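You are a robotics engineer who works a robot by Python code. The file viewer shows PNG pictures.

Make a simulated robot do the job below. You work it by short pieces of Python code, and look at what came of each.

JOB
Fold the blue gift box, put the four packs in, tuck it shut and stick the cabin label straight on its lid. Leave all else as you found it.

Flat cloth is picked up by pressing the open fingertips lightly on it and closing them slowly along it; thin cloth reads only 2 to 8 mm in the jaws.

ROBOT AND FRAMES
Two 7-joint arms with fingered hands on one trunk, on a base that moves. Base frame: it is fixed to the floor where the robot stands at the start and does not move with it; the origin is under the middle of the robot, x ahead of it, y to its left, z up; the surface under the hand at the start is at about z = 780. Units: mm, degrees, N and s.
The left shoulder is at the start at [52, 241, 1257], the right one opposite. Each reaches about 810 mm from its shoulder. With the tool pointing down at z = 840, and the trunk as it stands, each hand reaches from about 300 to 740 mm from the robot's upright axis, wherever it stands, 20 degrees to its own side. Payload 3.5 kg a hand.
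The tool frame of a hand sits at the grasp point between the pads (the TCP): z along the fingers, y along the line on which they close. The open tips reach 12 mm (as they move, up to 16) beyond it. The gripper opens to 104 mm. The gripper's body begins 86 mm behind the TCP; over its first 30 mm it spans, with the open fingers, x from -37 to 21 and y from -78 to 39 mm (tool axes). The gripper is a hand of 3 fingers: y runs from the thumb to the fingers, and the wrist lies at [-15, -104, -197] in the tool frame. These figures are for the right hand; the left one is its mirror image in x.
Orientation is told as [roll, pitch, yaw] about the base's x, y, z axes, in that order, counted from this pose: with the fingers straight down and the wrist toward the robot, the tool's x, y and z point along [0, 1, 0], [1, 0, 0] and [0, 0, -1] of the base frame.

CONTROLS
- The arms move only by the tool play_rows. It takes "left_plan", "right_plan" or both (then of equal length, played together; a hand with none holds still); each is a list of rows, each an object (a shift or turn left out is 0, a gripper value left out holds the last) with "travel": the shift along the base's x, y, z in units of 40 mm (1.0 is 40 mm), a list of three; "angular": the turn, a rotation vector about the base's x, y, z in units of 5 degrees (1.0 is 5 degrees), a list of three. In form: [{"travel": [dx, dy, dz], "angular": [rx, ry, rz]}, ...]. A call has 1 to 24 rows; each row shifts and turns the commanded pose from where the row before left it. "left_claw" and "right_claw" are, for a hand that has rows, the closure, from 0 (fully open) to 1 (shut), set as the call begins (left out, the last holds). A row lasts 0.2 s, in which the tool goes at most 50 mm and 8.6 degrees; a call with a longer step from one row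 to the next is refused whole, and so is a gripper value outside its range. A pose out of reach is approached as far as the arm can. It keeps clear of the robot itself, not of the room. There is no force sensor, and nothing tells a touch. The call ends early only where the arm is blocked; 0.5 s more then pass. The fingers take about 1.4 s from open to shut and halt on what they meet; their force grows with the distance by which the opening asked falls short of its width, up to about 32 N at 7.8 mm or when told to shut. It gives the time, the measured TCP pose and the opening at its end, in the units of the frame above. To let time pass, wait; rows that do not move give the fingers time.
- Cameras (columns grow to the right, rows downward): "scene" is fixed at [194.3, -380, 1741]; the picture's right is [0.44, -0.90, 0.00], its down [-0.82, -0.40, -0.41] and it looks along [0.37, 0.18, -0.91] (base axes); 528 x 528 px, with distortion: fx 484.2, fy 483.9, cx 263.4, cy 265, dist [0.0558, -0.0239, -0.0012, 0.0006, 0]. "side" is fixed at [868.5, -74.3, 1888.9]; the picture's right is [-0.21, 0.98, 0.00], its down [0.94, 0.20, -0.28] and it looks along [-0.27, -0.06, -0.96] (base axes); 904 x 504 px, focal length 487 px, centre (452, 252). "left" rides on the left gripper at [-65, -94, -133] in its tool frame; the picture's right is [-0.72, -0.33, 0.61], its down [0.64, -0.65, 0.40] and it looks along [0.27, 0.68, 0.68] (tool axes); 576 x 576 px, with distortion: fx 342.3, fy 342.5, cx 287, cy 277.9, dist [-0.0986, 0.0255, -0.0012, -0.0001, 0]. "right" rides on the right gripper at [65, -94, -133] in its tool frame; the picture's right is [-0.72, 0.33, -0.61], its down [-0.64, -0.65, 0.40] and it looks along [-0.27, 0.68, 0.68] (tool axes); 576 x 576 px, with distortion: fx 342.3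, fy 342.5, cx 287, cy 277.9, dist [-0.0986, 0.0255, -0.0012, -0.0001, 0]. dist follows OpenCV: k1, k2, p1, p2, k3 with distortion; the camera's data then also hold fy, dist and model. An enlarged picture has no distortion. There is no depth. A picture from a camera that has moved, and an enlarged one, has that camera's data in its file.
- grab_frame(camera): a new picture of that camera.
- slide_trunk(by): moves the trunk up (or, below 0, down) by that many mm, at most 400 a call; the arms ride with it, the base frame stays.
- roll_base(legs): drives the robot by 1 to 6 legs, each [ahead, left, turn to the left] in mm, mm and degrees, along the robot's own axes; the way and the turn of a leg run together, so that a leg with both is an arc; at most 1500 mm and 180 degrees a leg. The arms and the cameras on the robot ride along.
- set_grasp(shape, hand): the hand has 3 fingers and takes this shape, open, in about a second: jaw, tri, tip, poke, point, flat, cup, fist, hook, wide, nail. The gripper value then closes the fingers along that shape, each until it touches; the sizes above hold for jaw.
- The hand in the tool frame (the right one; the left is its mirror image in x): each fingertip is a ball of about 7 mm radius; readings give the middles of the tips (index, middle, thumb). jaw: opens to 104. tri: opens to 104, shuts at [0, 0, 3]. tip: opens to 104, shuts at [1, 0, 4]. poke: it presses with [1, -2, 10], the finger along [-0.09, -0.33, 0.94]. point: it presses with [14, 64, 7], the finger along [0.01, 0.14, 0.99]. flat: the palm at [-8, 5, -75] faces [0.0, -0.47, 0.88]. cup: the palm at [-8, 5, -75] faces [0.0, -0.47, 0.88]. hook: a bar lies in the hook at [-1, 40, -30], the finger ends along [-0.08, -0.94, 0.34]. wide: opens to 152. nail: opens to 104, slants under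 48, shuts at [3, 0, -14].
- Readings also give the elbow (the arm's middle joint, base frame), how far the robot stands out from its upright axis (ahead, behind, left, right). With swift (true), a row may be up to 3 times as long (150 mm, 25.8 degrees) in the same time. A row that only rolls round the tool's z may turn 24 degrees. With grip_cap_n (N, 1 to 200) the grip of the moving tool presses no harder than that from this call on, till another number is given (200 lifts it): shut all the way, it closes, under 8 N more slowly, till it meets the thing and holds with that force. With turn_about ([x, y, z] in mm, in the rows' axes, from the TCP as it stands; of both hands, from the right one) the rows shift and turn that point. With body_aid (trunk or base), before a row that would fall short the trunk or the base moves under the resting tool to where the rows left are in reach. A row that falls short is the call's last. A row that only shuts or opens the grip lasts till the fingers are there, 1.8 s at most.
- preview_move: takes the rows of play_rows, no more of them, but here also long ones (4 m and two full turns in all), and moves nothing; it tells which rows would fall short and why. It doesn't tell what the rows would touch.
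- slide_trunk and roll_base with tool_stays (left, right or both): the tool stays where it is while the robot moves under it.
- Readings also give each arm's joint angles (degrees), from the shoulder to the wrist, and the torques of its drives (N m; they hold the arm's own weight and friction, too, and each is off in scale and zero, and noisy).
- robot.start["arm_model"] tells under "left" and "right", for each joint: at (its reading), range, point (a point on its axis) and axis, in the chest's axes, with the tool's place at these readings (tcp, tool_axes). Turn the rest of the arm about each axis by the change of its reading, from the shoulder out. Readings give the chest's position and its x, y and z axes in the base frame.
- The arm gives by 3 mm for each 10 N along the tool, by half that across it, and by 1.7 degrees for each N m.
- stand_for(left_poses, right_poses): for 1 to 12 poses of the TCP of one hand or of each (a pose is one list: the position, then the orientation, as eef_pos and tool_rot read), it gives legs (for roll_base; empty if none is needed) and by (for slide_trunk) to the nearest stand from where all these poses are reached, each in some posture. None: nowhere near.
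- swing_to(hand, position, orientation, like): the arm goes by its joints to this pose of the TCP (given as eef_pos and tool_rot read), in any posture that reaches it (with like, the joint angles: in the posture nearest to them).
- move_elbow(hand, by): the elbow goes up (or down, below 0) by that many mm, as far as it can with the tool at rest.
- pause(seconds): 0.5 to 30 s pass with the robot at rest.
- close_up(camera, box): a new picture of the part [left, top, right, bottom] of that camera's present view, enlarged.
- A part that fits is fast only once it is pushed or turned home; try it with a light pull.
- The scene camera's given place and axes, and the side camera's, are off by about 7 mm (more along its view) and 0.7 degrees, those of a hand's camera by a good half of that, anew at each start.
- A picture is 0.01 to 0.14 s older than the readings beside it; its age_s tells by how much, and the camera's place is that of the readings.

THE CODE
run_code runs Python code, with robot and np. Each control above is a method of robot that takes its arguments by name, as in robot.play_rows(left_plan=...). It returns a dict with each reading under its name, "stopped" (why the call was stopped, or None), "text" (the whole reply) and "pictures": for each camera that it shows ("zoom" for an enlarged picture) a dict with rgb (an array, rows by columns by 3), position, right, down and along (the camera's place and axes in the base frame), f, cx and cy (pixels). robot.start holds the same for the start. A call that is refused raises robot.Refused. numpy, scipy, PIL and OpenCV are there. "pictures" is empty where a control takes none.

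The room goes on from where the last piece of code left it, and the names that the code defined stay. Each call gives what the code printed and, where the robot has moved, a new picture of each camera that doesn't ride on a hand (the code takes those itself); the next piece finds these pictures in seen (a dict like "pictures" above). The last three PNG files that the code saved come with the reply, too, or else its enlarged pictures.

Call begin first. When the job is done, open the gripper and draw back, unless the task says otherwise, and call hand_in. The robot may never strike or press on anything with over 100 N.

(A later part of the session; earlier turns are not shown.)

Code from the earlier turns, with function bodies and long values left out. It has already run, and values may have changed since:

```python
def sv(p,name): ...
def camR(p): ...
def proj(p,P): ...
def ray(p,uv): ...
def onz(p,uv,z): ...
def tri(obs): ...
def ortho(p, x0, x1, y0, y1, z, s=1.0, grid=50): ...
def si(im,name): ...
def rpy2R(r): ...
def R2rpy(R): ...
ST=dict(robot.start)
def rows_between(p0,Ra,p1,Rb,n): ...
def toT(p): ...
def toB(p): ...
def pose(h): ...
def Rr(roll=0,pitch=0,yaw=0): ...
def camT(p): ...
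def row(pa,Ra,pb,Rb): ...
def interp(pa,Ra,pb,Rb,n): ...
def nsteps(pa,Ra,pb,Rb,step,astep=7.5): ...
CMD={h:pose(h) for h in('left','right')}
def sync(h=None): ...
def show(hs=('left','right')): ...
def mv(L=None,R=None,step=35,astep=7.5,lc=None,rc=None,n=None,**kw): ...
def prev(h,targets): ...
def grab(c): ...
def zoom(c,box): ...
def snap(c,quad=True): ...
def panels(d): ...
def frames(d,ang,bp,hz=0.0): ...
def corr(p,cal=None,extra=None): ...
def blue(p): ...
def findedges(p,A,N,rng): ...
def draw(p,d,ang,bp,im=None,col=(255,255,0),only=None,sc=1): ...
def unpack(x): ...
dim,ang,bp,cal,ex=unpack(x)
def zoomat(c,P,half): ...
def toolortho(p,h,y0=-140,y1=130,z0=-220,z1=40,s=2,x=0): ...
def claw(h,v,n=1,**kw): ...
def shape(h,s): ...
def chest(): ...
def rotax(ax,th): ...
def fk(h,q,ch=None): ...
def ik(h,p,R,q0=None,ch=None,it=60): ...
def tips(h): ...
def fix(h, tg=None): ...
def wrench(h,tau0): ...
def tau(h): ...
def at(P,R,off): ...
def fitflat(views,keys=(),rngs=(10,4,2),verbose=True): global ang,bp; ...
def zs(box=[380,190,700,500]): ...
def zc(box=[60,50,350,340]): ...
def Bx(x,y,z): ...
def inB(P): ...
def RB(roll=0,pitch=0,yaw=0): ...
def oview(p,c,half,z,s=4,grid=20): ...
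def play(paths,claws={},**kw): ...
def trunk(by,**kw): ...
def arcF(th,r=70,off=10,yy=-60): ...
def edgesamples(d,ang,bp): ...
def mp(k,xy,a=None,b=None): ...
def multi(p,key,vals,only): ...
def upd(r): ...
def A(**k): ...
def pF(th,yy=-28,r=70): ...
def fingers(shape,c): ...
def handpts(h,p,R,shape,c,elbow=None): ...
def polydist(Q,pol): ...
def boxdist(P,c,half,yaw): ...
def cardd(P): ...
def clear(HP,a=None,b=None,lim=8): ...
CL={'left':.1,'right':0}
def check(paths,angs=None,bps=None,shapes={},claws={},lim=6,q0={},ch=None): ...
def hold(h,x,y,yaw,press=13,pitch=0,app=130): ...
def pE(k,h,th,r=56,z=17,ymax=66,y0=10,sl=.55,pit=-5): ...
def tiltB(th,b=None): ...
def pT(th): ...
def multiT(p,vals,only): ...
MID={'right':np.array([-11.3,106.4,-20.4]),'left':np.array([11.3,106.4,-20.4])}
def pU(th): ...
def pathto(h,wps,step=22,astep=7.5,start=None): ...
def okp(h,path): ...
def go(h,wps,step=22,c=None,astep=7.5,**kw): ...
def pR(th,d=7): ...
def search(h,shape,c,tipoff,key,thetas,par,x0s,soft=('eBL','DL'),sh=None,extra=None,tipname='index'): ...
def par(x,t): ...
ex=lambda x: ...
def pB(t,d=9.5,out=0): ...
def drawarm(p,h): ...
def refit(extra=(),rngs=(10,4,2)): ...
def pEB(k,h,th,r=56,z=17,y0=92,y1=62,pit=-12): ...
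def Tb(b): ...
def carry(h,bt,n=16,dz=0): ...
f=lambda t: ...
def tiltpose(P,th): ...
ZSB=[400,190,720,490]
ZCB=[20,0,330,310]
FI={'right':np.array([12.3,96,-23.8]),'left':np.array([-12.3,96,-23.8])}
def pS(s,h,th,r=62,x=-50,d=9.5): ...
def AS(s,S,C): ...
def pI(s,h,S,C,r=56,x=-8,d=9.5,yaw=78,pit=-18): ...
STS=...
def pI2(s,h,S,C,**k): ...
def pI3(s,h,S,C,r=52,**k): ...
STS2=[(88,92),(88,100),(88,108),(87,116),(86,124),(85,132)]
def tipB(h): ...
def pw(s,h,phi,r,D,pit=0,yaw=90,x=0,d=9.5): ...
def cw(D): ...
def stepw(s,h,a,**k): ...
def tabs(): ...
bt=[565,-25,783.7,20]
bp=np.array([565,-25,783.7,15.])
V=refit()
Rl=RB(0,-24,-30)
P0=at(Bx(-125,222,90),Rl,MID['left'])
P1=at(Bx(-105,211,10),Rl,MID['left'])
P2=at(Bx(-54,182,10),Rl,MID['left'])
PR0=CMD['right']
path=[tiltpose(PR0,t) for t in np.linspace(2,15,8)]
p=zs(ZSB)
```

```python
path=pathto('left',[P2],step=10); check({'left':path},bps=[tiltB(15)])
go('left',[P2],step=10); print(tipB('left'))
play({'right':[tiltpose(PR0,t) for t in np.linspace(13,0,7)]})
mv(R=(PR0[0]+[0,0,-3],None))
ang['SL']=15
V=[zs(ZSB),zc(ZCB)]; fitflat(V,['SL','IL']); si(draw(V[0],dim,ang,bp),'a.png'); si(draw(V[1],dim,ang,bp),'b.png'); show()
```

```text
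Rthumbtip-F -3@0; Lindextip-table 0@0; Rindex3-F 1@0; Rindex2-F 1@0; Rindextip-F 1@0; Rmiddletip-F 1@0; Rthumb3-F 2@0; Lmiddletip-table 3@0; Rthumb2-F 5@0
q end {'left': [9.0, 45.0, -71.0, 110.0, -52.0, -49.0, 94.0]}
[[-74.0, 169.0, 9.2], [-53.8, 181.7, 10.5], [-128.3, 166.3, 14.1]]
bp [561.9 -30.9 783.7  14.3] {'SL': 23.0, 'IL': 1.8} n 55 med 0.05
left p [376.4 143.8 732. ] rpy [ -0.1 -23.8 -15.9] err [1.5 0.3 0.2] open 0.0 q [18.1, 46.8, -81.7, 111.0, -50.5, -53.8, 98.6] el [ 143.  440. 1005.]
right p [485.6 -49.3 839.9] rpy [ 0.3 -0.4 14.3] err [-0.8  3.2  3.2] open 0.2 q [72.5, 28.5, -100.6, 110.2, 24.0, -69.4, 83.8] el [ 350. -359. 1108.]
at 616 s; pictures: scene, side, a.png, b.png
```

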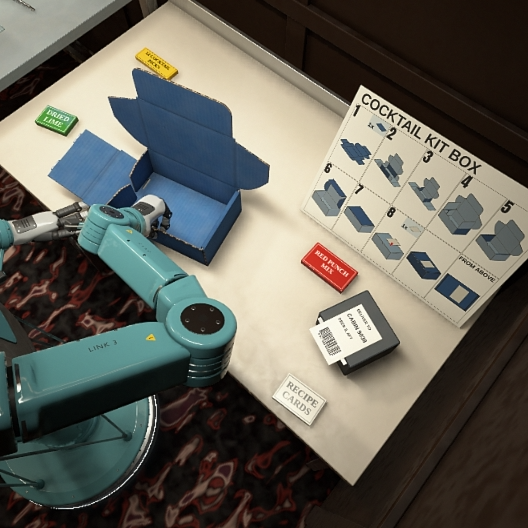

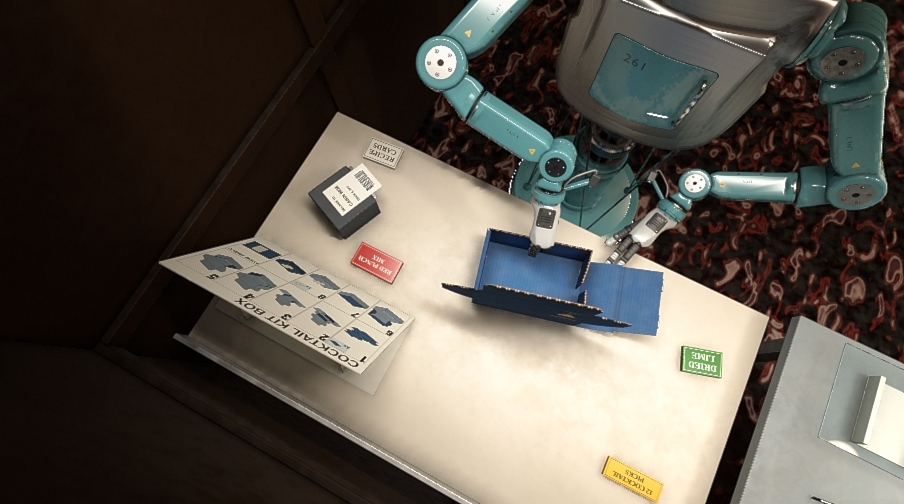

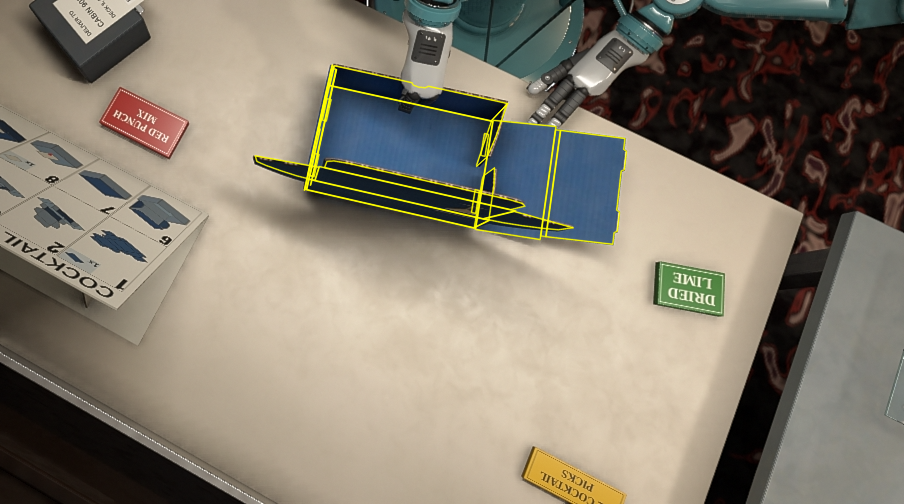

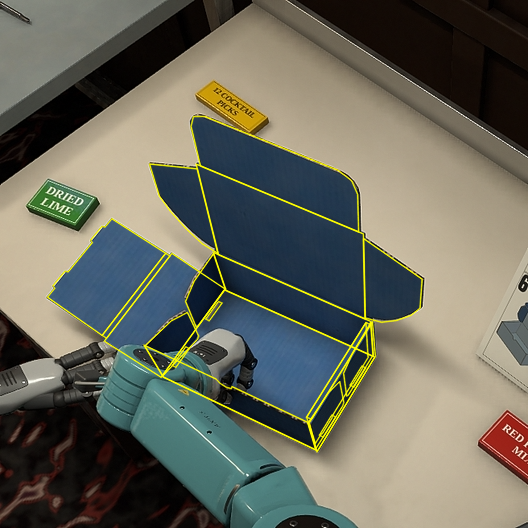

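```python
def rf(keys=('SL',)):
    V=[zs(ZSB),zc(ZCB)]; fitflat(V,list(keys),rngs=(16,8,4,2)); return V
ths=[22,28,34,40]
path=pathto('left',[pS(1,'left',t) for t in ths],step=8,astep=3); check({'left':path},angs=[A(SL=45)]); print(okp('left',path))
play({'left':path}); ang['SL']=46; V=rf()
si(draw(V[0],dim,ang,bp),'a.png'); si(draw(V[1],dim,ang,bp),'b.png'); print(tipB('left'))
```

```text
Rindex3-F -1@0; Rindex2-F -1@0; Rindextip-F -1@0; Rmiddletip-F -1@0; Rthumbtip-F -1@0; Lindextip-table 1@0; Rthumb3-F 4@0; Lmiddletip-table 4@0
q end {'left': [14.0, 53.0, -67.0, 115.0, -40.0, -37.0, 86.0]}
True
bp [564.4 -41.3 783.7   8.3] {'SL': 41.6} n 55 med 0.06
[[-66.5, 175.2, 35.7], [-45.2, 189.0, 32.9], [-120.0, 175.2, 39.0]]
at 619 s; pictures: scene, side, a.png, b.png
```

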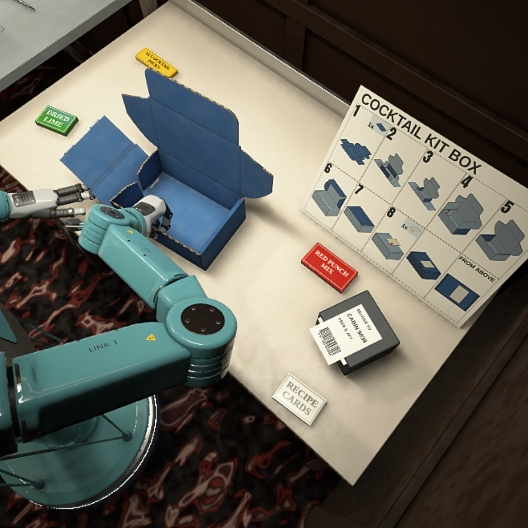

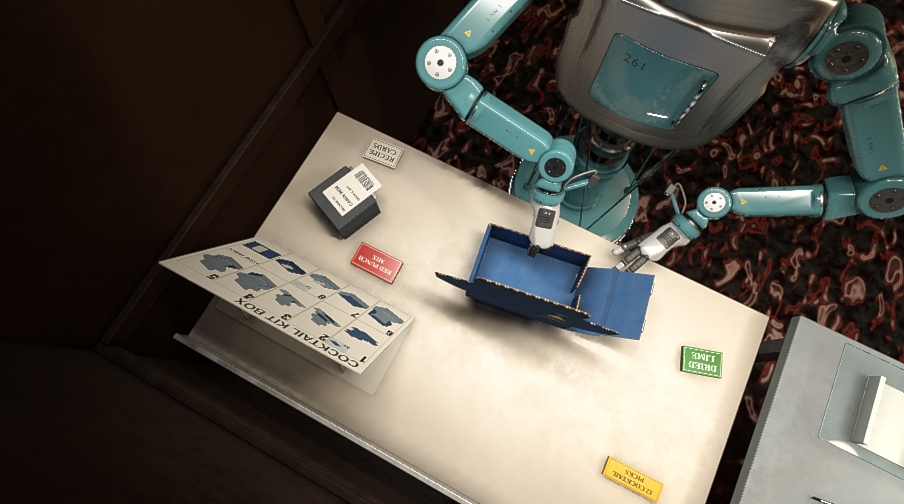

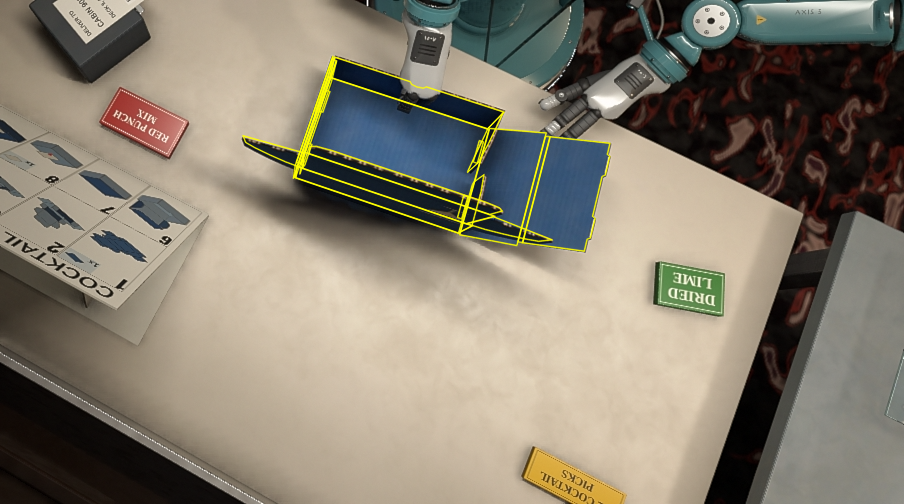

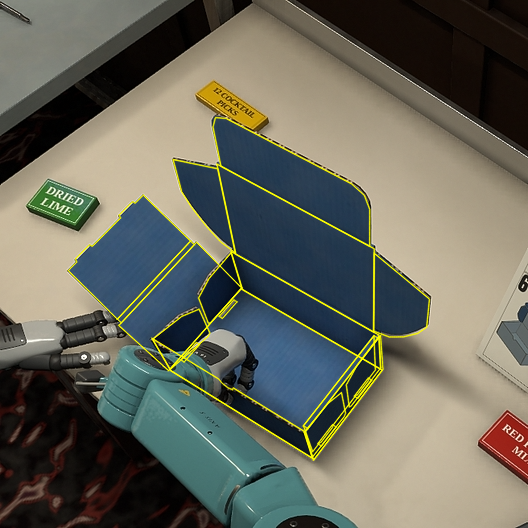

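```python
path=pathto('left',[pS(1,'left',t,x=-56) for t in [42,47,52,57]],step=8,astep=3); check({'left':path},angs=[A(SL=62)]); print(okp('left',path))
play({'left':path}); ang['SL']=57; V=rf()
si(draw(V[0],dim,ang,bp),'a.png'); si(draw(V[1],dim,ang,bp),'b.png'); print(tipB('left'))
```

```text
Rindex3-F -2@0; Rindex2-F -2@0; Rindextip-F -2@0; Rthumbtip-F -1@0; Rmiddletip-F -0@0; Rthumb3-F 4@0
q end {'left': [33.0, 59.0, -79.0, 112.0, -26.0, -22.0, 79.0]}
True
bp [562.6 -40.1 783.7   8.6] {'SL': 60.5} n 46 med 0.06
[[-51.0, 157.6, 50.0], [-26.5, 165.6, 47.9], [-102.2, 170.8, 55.9]]
at 621 s; pictures: scene, side, a.png, b.png
```

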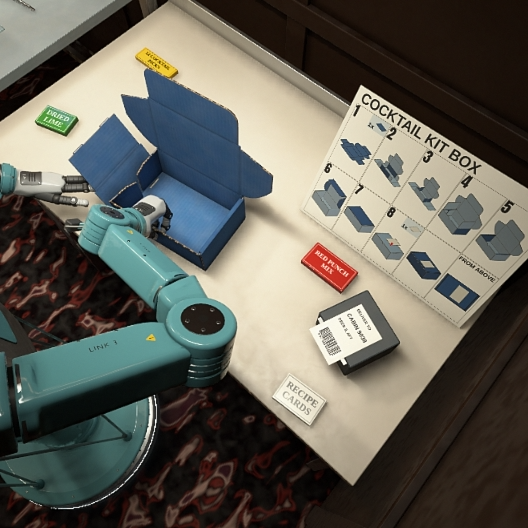

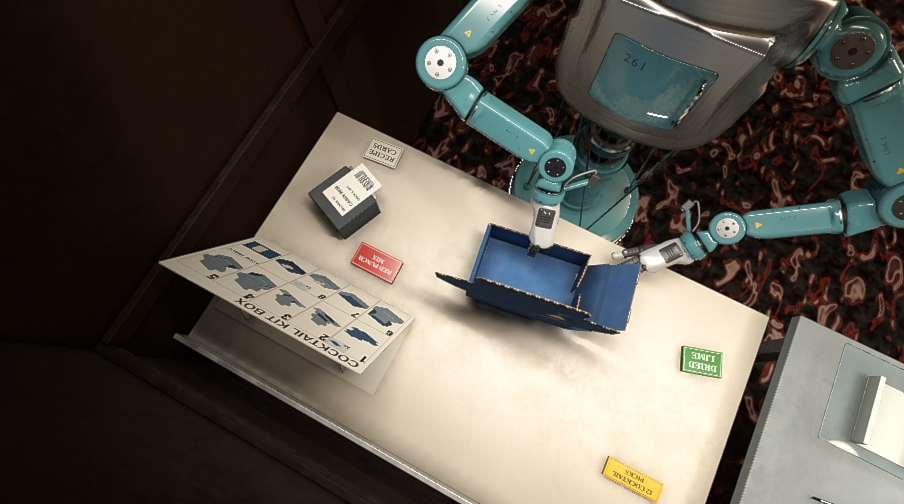

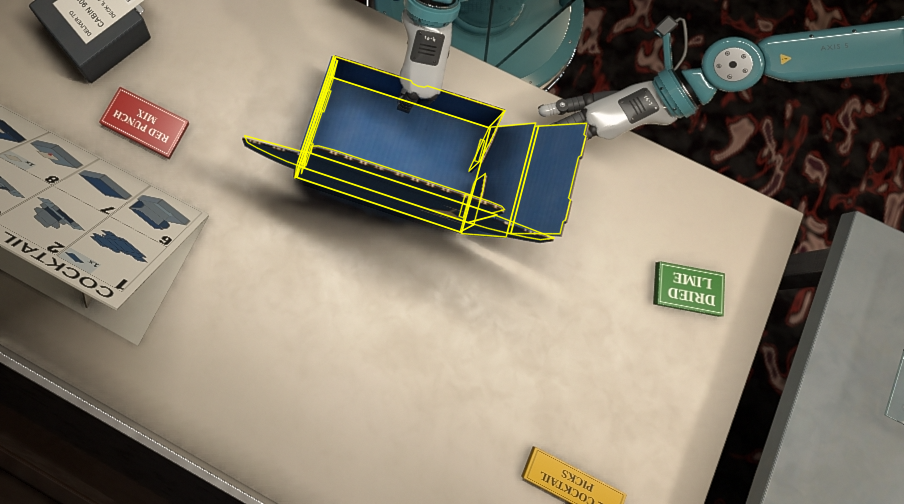

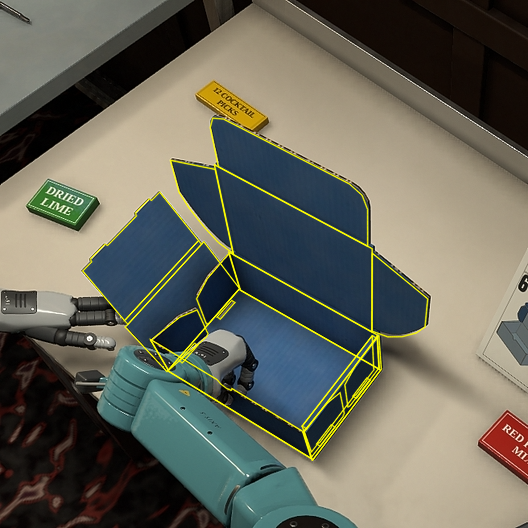

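```python
path=pathto('left',[pS(1,'left',t,x=-56) for t in [48,38,30]],step=10,astep=4)
R_=pS(1,'left',30)[1]
path+=pathto('left',[at(Bx(-115,215,25),R_,FI['left'])],step=12,start=path[-1])
check({'left':path},angs=[A(SL=62)]*3+[A(SL=35)]); print(okp('left',path)); play({'left':path})
ang['SL']=35; V=rf()
mv(R=(CMD['right'][0]+[0,0,3],None))
bt=np.array([588,-45,783.7,22]); path=carry('right',bt,n=10); print(okp('right',path)); play({'right':path})
bp=np.array([588,-45,783.7,17.]); V=rf(); si(draw(V[0],dim,ang,bp),'a.png')
```

```text
Rthumbtip-F -2@0; Rindex3-F -1@0; Rindex2-F -1@0; Rindextip-F -1@0; Lindex2-SL 0@3; Lindex3-SL 0@3; Lindextip-SL 1@3; Rmiddletip-F 1@0; Lindex2-GL 2@3; Rthumb3-F 3@0; Lmiddle3-GL 3@3; Lmiddle2-GL 3@3; Lmiddle3-SL 3@3; Lmiddle2-SL 3@3; Lmiddle2-IL 3@3; Lindex3-GL 4@3; Lmiddle1-IL 4@3; Lmiddletip-SL 4@3; Lmiddle3-IL 4@3; Lindex2-IL 5@3; Rthumb2-F 5@0; Lmiddletip-GL 5@3
q end {'left': [-1.0, 58.0, -59.0, 116.0, -59.0, -33.0, 100.0]}
True
bp [563.8 -40.8 783.7   8.7] {'SL': 30.1} n 57 med 0.06
True
bp [602.3 -31.8 783.7  24.8] {'SL': 29.5} n 24 med 0.07
at 627 s; pictures: scene, side, a.png
```

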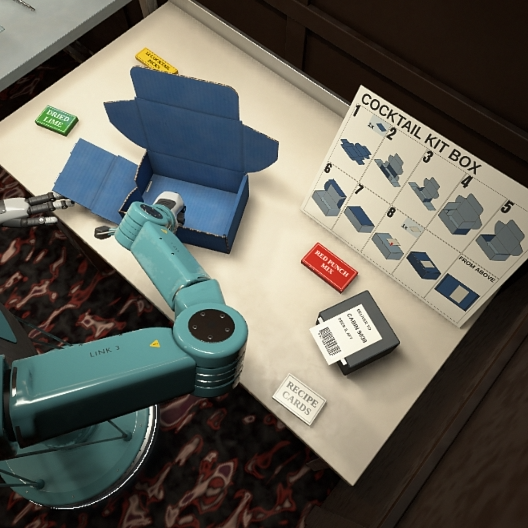

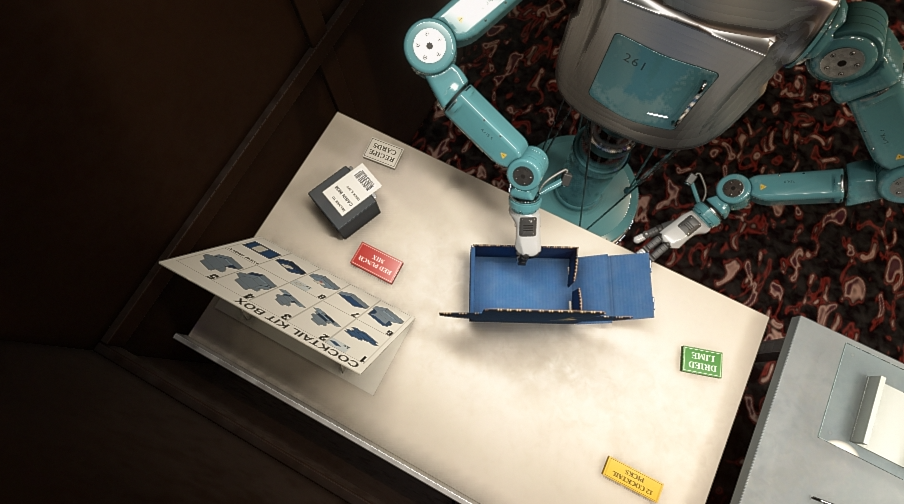

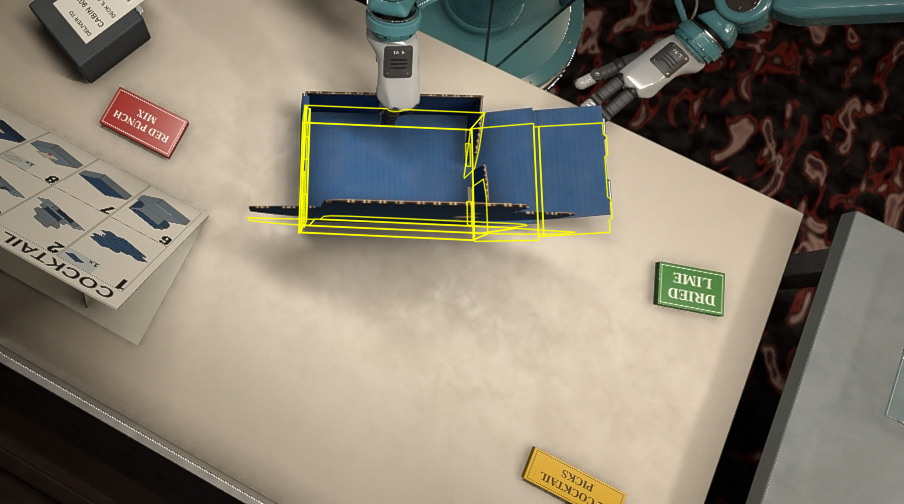

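```python
bp=np.array([587,-38,783.7,26.]); V=rf()
bt=np.array([588,-48,783.7,15]); path=carry('right',bt,n=8); print(okp('right',path)); play({'right':path})
bp=np.array([588,-46,783.7,19.]); V=rf(); si(draw(V[0],dim,ang,bp),'a.png')
```

```text
bp [585.2 -40.5 783.7  25.7] {'SL': 28.7} n 47 med 0.07
True
bp [596.9 -30.5 783.7  23.1] {'SL': 29.8} n 24 med 0.08
at 629 s; pictures: scene, side, a.png
```

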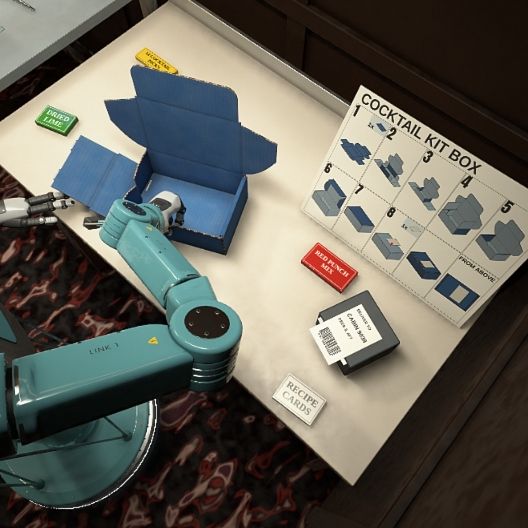

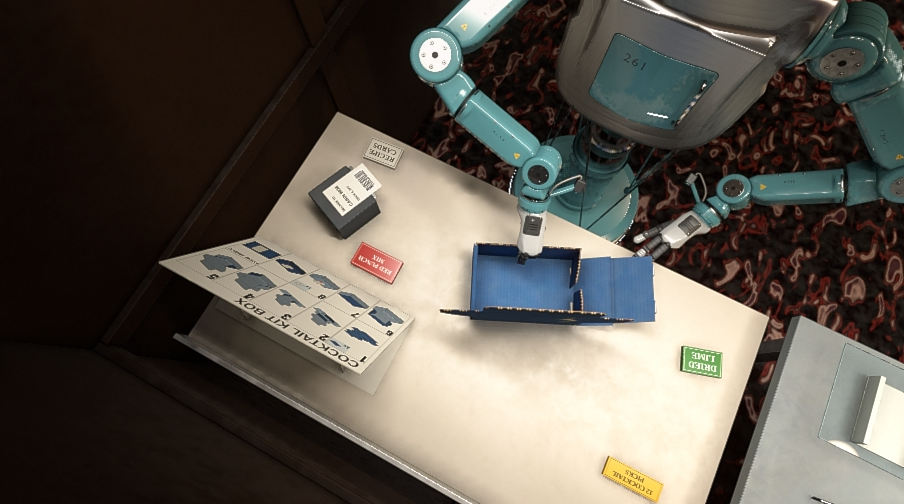

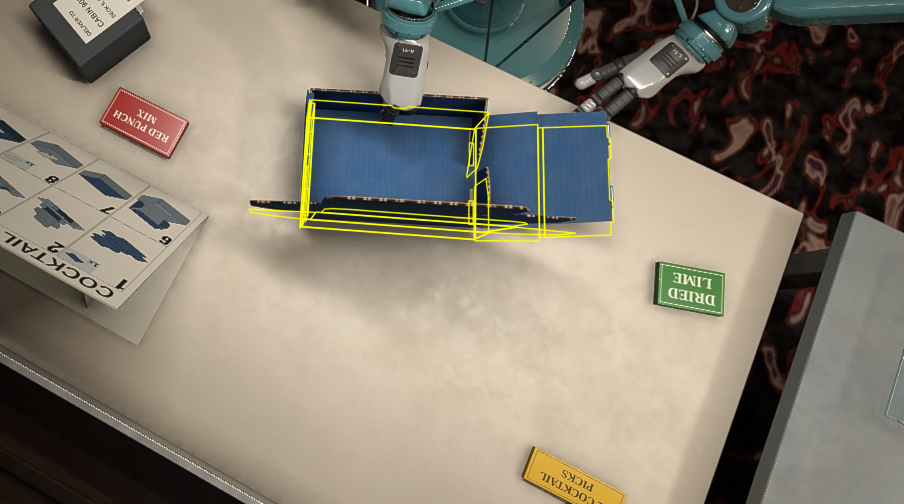

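```python
bp=np.array([583,-38,783.7,24.]); V=rf(); si(draw(V[0],dim,ang,bp),'a.png')
HR=(Bx(-8,-52,11),RB(0,0,30))
check({'right':pathto('right',[(Bx(-79,0,130),None),(Bx(-8,-52,130),RB(0,0,30)),HR],step=12)},claws={'right':.3})
pl=pathto('left',[pS(1,'left',t) for t in [24,32,40,50,60,70,80,91]],step=14,astep=4)
check({'left':pl,'right':[HR]},angs=[A(SL=92)],claws={'right':.3}); print(okp('left',pl))
sts=[(55,0),(60,9),(66,17),(71,27),(75,38),(79,50),(82,62),(83,74),(85,85),(87,96),(88,106),(87,116),(86,124)]
pl=[pI3(1,'left',*a) for a in sts]
check({'left':pl,'right':[HR]},angs=[AS(1,*a) for a in sts],claws={'right':.3}); print(okp('left',pl))
pl=[pw(1,'left',*a) for a in [(42,46,152,9,87),(54,55,66,0,90),(80,55,33,-8,90)]]
print(okp('left',pl))
```

```text
bp [582.6 -37.4 783.7  23.8] {'SL': 28.8} n 48 med 0.04
Rmiddletip-base 0@24; Rindextip-base 1@24; Rthumbtip-base 1@24; Rmiddletip-table 2@24; Rindextip-table 3@24; Rthumbtip-table 4@24
q end {'right': [59.0, 25.0, -71.0, 68.0, 69.0, -43.0, -19.0]}
Rmiddletip-base 0@0; Rindextip-base 1@0; Rthumbtip-base 1@0; Rmiddletip-table 2@0; Rindextip-table 3@0; Rthumbtip-table 4@0; Lindextip-SL 4@16
q end {'left': [23.0, 48.0, -69.0, 120.0, -14.0, -42.0, 62.0], 'right': [80.0, 24.0, -111.0, 68.0, 95.0, -23.0, -14.0]}
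True
Lmiddletip-IL -2@12; Lindextip-IL -1@12; Rmiddletip-base 0@0; Rindextip-base 1@0; Rthumbtip-base 1@0; Rmiddletip-table 2@0; Rindextip-table 3@0; Rthumbtip-table 4@0
q end {'left': [70.0, 39.0, -87.0, 106.0, 59.0, -57.0, 16.0], 'right': [80.0, 24.0, -111.0, 68.0, 95.0, -23.0, -14.0]}
True
True
at 629 s; pictures: scene, side, a.png
```

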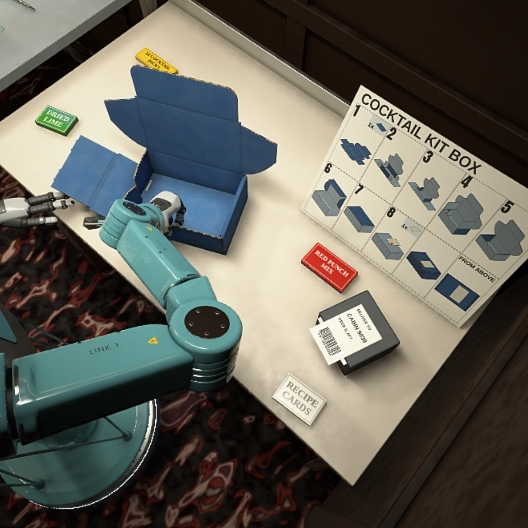

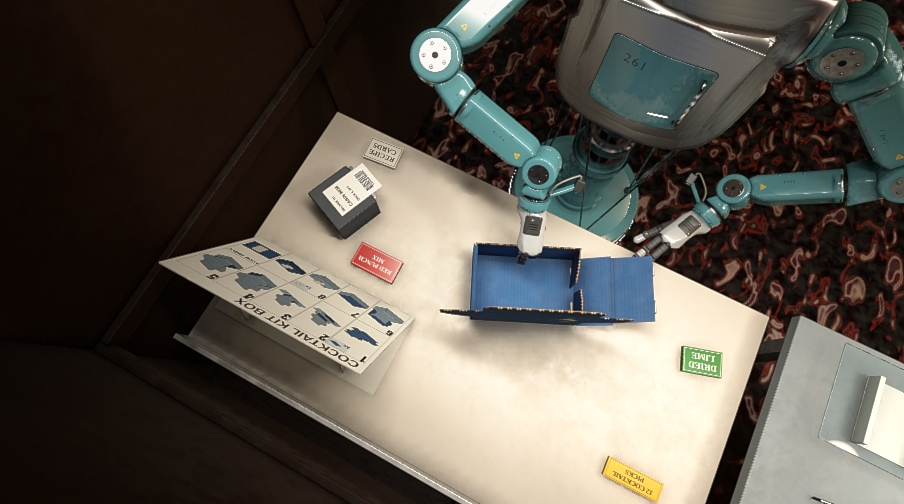

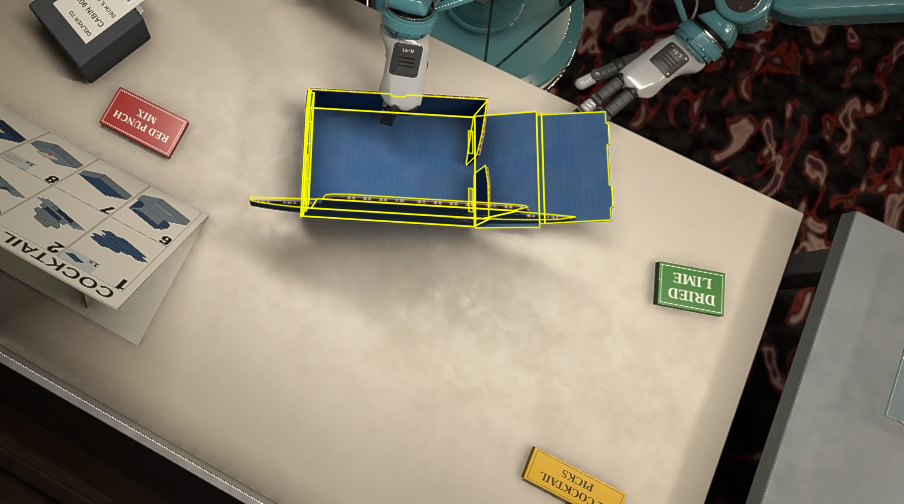

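```python
claw('right',.6,n=3); go('right',[(Bx(-79,0,130),None)],step=15); claw('right',.3,n=3); CL['right']=.3
V=rf()
hold('right',-8,-52,30)
V=rf(); si(draw(V[0],dim,ang,bp),'a.png'); print(tipB('right')); show()
```

```text
bp [583.5 -37.5 783.7  24.1] {'SL': 28.6} n 50 med 0.06
hold right [ -5.1 -49.8  11.4] [-3.1 -2.  23.7]
bp [583.4 -37.6 783.7  24.1] {'SL': 28.6} n 49 med 0.06
[[29.0, -23.3, 7.9], [36.3, -39.2, 9.3], [-45.0, -72.7, 9.0]]
left p [352.6 198.5 750.6] rpy [ -0.  -23.5 -24.4] err [ 2.  -0.4  2.3] open 95.9 q [15.9, 61.5, -80.3, 116.3, -58.8, -41.7, 106.5] el [ 123.  493. 1059.]
right p [599.1 -85.1 795.1] rpy [ 0.  -0.4 53.9] err [ 1.7  3.1 13.4] open 72.9 q [75.1, 24.6, -101.6, 66.5, 89.2, -27.2, -14.9] el [ 355. -342. 1117.]
at 638 s; pictures: scene, side, a.png
```

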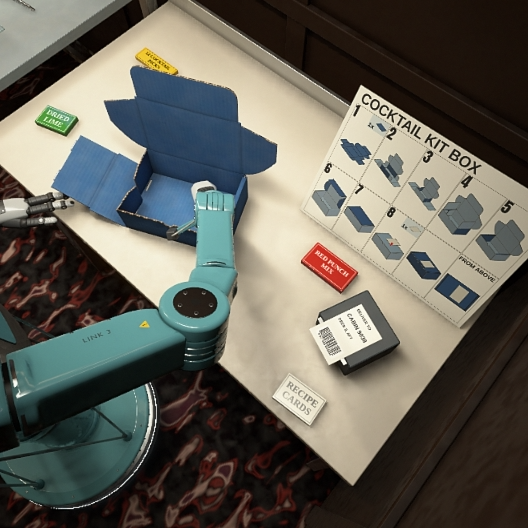

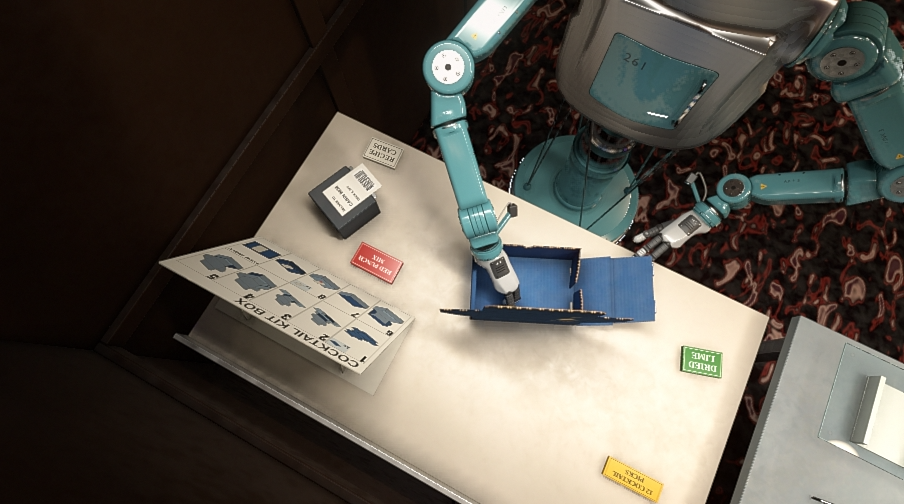

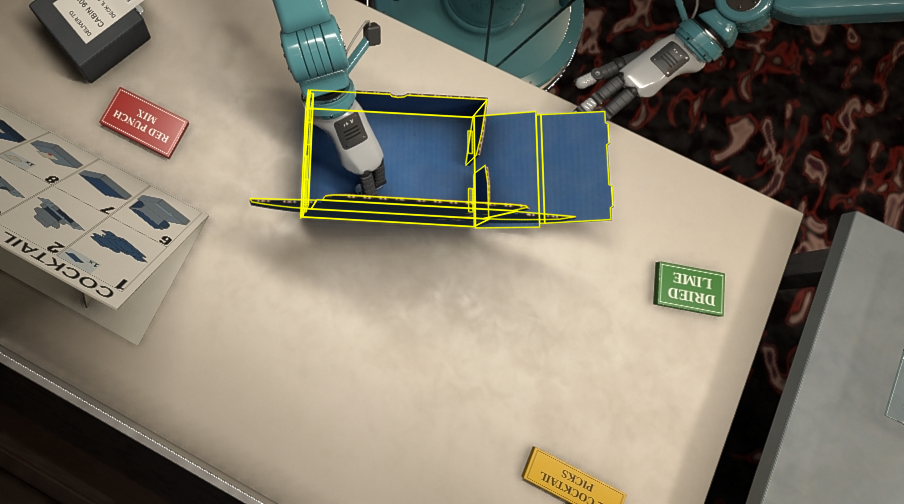

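```python
R_=pS(1,'left',21)[1]
pl=pathto('left',[at(Bx(-105,212,15),R_,FI['left']),pS(1,'left',21)],step=12,astep=4)
check({'left':pl}); print(okp('left',pl)); play({'left':pl})
pl=pathto('left',[pS(1,'left',t) for t in [28,35,42,50,58,66,73,80,85,88]],step=10,astep=4); print(okp('left',pl)); play({'left':pl})
ang['SL']=88; V=rf(('SL','IL')); si(draw(V[0],dim,ang,bp),'a.png'); si(draw(V[1],dim,ang,bp),'b.png'); print(tipB('left'))
p=grab('right'); si(draw(p,dim,ang,bp,only=['SL','IL','eFL','eBL']),'c.png')
```

```text
Rthumbtip-table -8@0; Rindextip-table -7@0; Rmiddletip-table -7@0; Rthumbtip-base -6@0; Rindextip-base -4@0; Rmiddletip-base -3@0; Rmiddle2-base 1@0; Rmiddle2-table 3@0; Lindextip-table 5@11
q end {'left': [4.0, 36.0, -62.0, 110.0, -50.0, -53.0, 86.0]}
True
True
bp [578.8 -38.9 783.7  23.9] {'SL': 91.1, 'IL': 0.3} n 20 med 0.17
[[-44.1, 129.2, 63.8], [-19.9, 133.4, 62.0], [-94.0, 148.4, 71.9]]
at 645 s; pictures: scene, side, a.png, b.png, c.png
```

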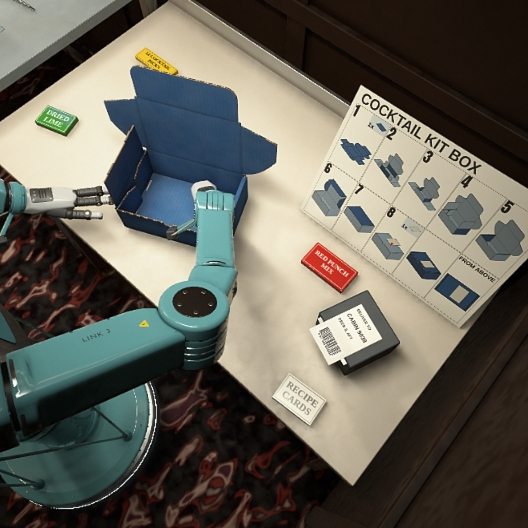

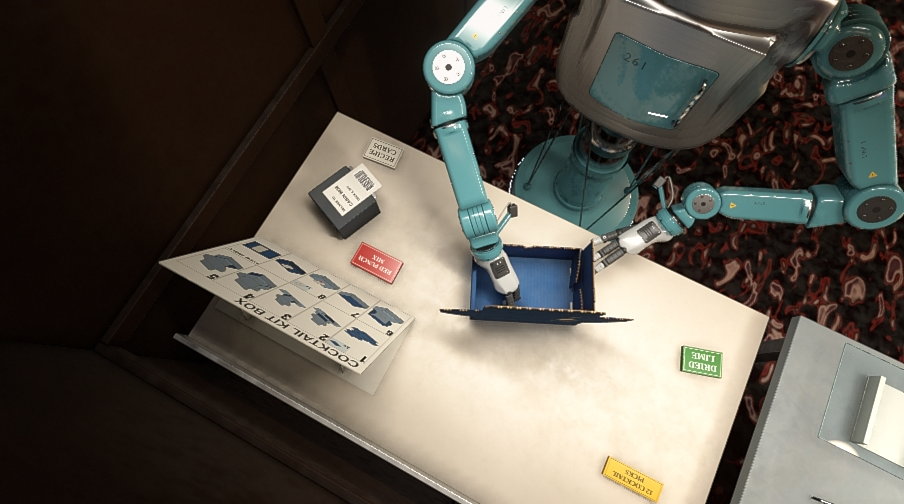

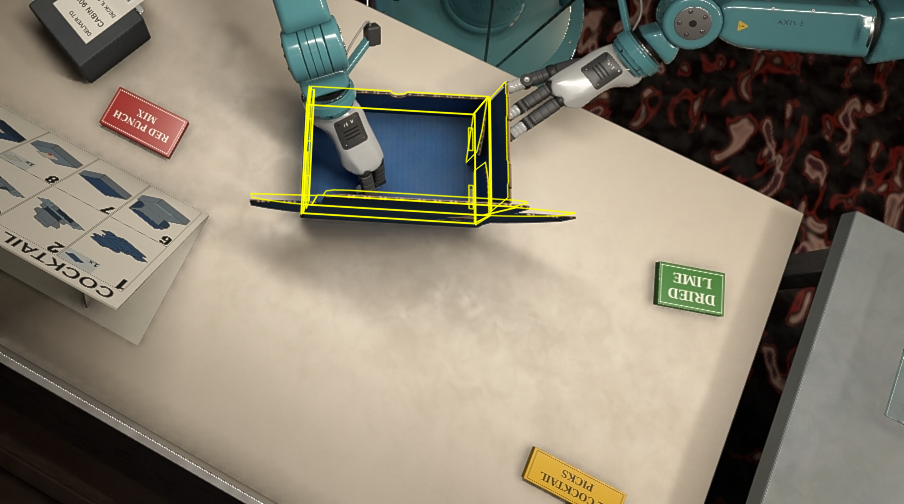

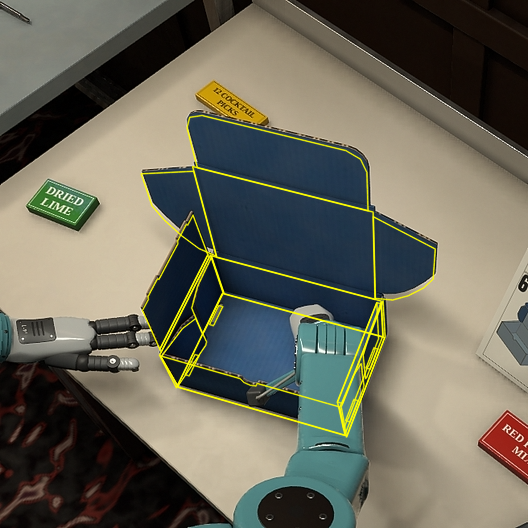

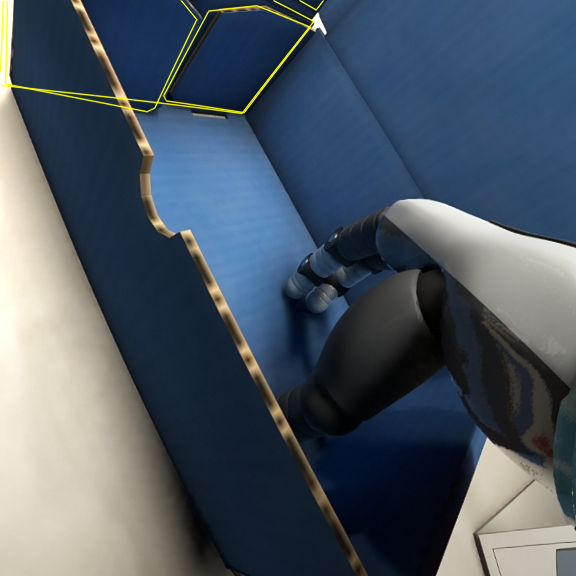

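```python
bp=np.array([583.4,-37.6,783.7,24.1]); ang['IL']=0
play({'left':[pS(1,'left',91)]})
pl=pathto('left',[pS(1,'left',t) for t in [80,70,60,46]],step=14,astep=4); play({'left':pl})
ang['SL']=55; V=rf(('SL','IL')); si(draw(V[0],dim,ang,bp),'a.png')
S0=ang['SL']
pl=pathto('left',[at(Bx(-35,215,62),RB(0,-18,-62),MID['left']),pI2(1,'left',S0-9,0),pI2(1,'left',S0-3,0)],step=14,astep=4)
check({'left':pl}); print(okp('left',pl))
```

```text
bp [583.  -37.2 783.7  24.1] {'SL': 55.2, 'IL': 2.8} n 49 med 0.05
Rthumbtip-table -8@0; Rindextip-table -7@0; Rmiddletip-table -7@0; Rthumbtip-base -6@0; Rindextip-base -4@0; Rmiddletip-base -3@0; Rmiddle2-base 1@0; Rmiddle2-table 3@0
q end {'left': [71.0, 74.0, -110.0, 115.0, -7.0, 1.0, 66.0]}
True
at 647 s; pictures: scene, side, a.png
```

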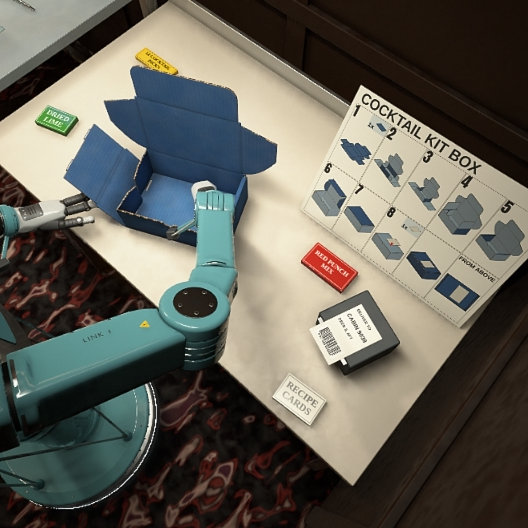

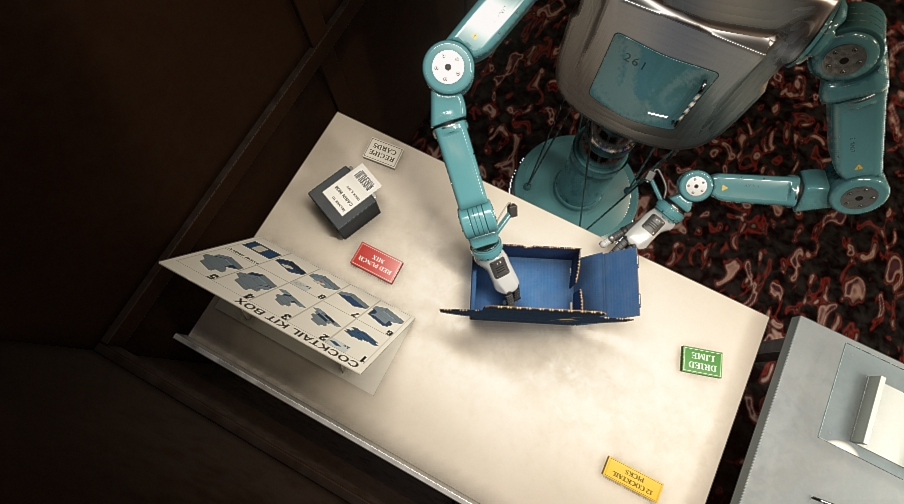

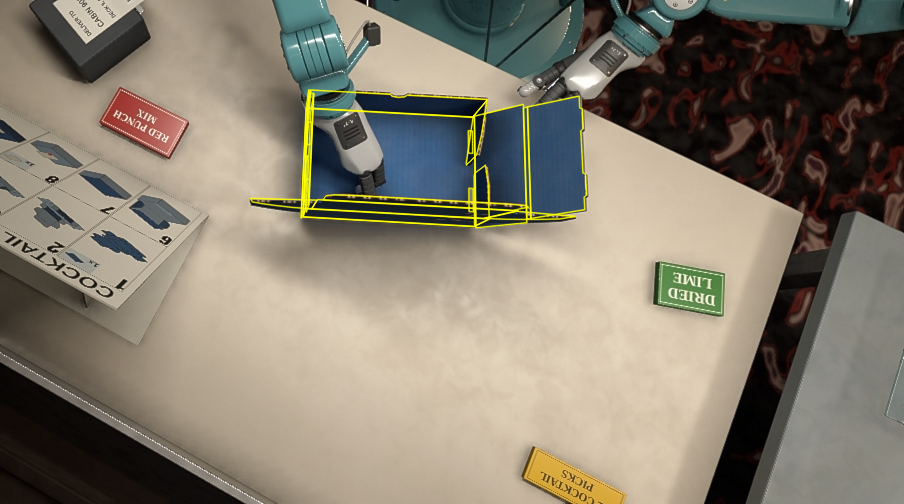

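```python
play({'left':pl}); print(tipB('left'))
pl=pathto('left',[pI2(1,'left',*a) for a in STS[1:10]],step=12,astep=4); print(okp('left',pl)); play({'left':pl})
print(tipB('left')); show()
V=[zs(ZSB),zc(ZCB),grab('right')]
for p,n in zip(V,'abc'):
    im=None
    for S,C,c in[(83,85,(255,0,0)),(90,80,(255,255,0))]:
        im=draw(p,dim,AS(1,S,C),bp,im,c,['SL','IL'])
    si(im,n+'.png')
```

```text
[[-31.9, 220.5, 107.7], [-7.8, 213.6, 109.9], [-69.5, 257.4, 119.9]]
True
[[-33.1, 77.2, 113.0], [-9.1, 69.6, 112.0], [-69.7, 109.3, 136.2]]
left p [475.7 101.  870.4] rpy [ -0.   -2.9 -54.1] err [ 0.4 -2.2  2.5] open 0.1 q [108.0, 32.9, -140.4, 112.5, 19.8, -17.4, 79.8] el [ 357.  388. 1254.]
right p [598.5 -85.5 793.9] rpy [ 0.  -0.4 54. ] err [ 1.1  2.8 12.2] open 68.5 q [74.9, 24.6, -101.5, 66.3, 89.4, -27.2, -15.2] el [ 358. -341. 1117.]
at 654 s; pictures: scene, side, a.png, b.png, c.png
```

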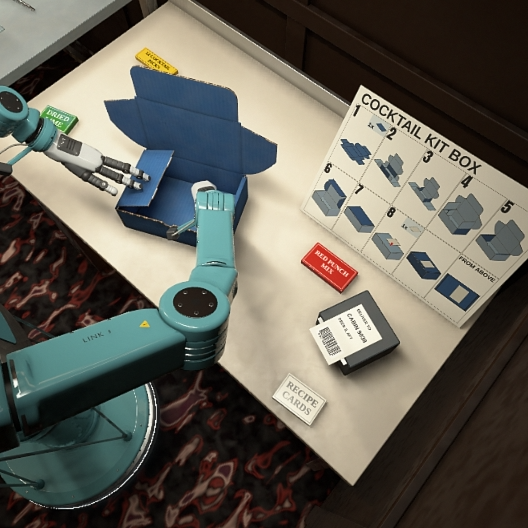

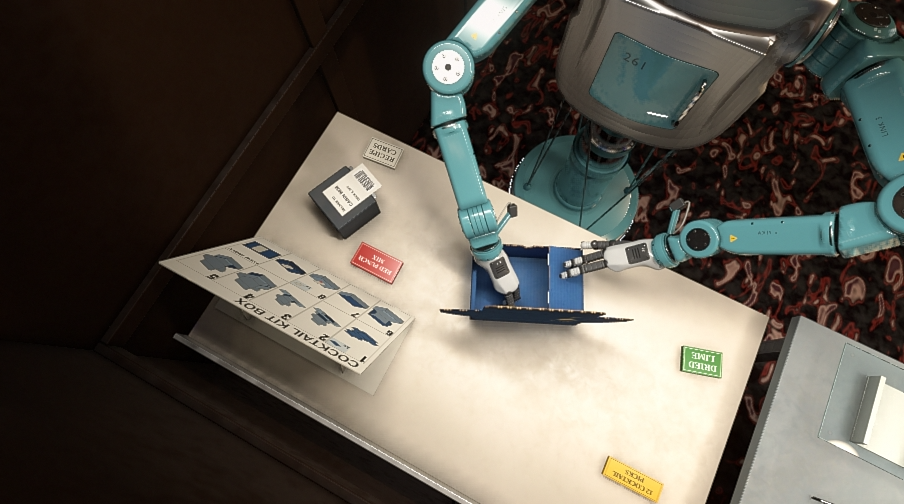

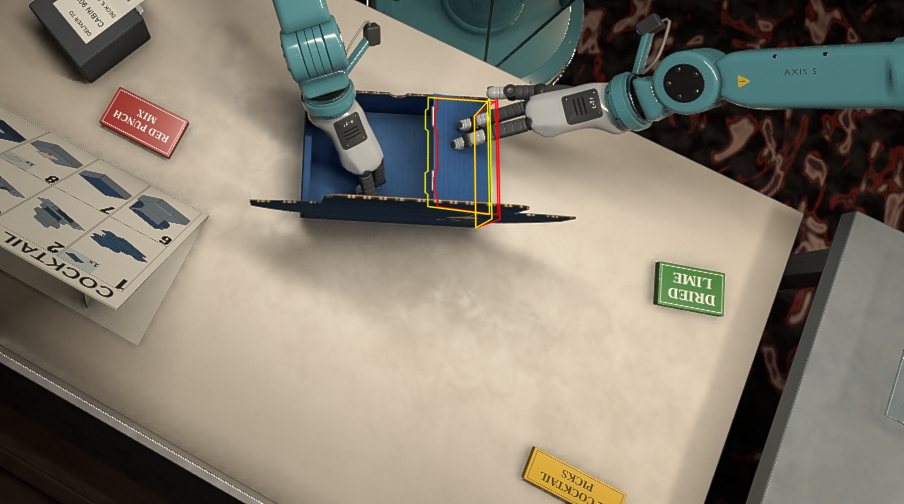

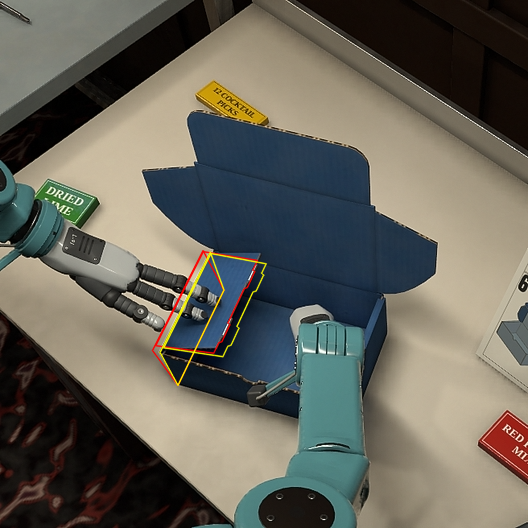

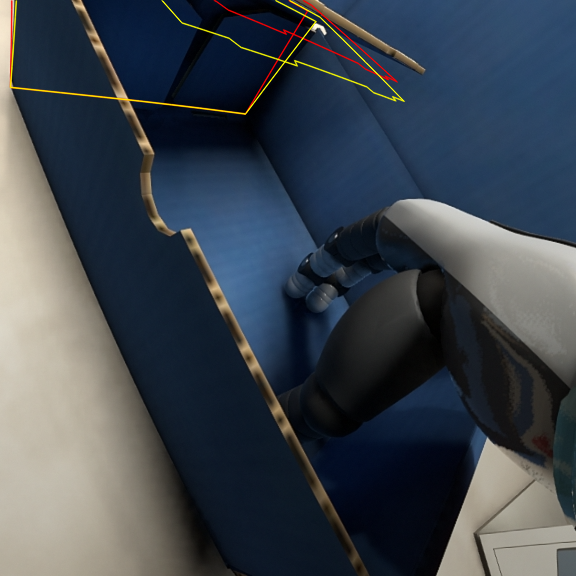

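```python
pl=pathto('left',[pI3(1,'left',*a) for a in STS2],step=8,astep=3); print(okp('left',pl)); play({'left':pl})
print(tipB('left')); show()
V=[zs(ZSB),zc(ZCB),grab('right')]
for p,n in zip(V,'abc'):
    im=None
    for S,C,c in[(85,125,(255,0,0)),(90,118,(255,255,0))]:
        im=draw(p,dim,AS(1,S,C),bp,im,c,['SL','IL'])
    si(im,n+'.png')
```

```text
True
[[-32.1, 77.1, 71.5], [-8.8, 69.2, 68.2], [-67.2, 101.9, 104.1]]
left p [474.4 104.2 854.2] rpy [ -0.1  12.4 -54.1] err [ 1.1 -1.9  3.2] open 0.1 q [112.5, 18.4, -146.0, 104.3, 67.3, -16.7, 47.1] el [ 379.  322. 1287.]
right p [598.6 -85.3 793.9] rpy [ 0.  -0.4 54. ] err [ 1.2  3.  12.2] open 69.1 q [75.3, 24.3, -102.4, 66.1, 90.3, -26.7, -15.4] el [ 359. -338. 1122.]
at 656 s; pictures: scene, side, a.png, b.png, c.png
```

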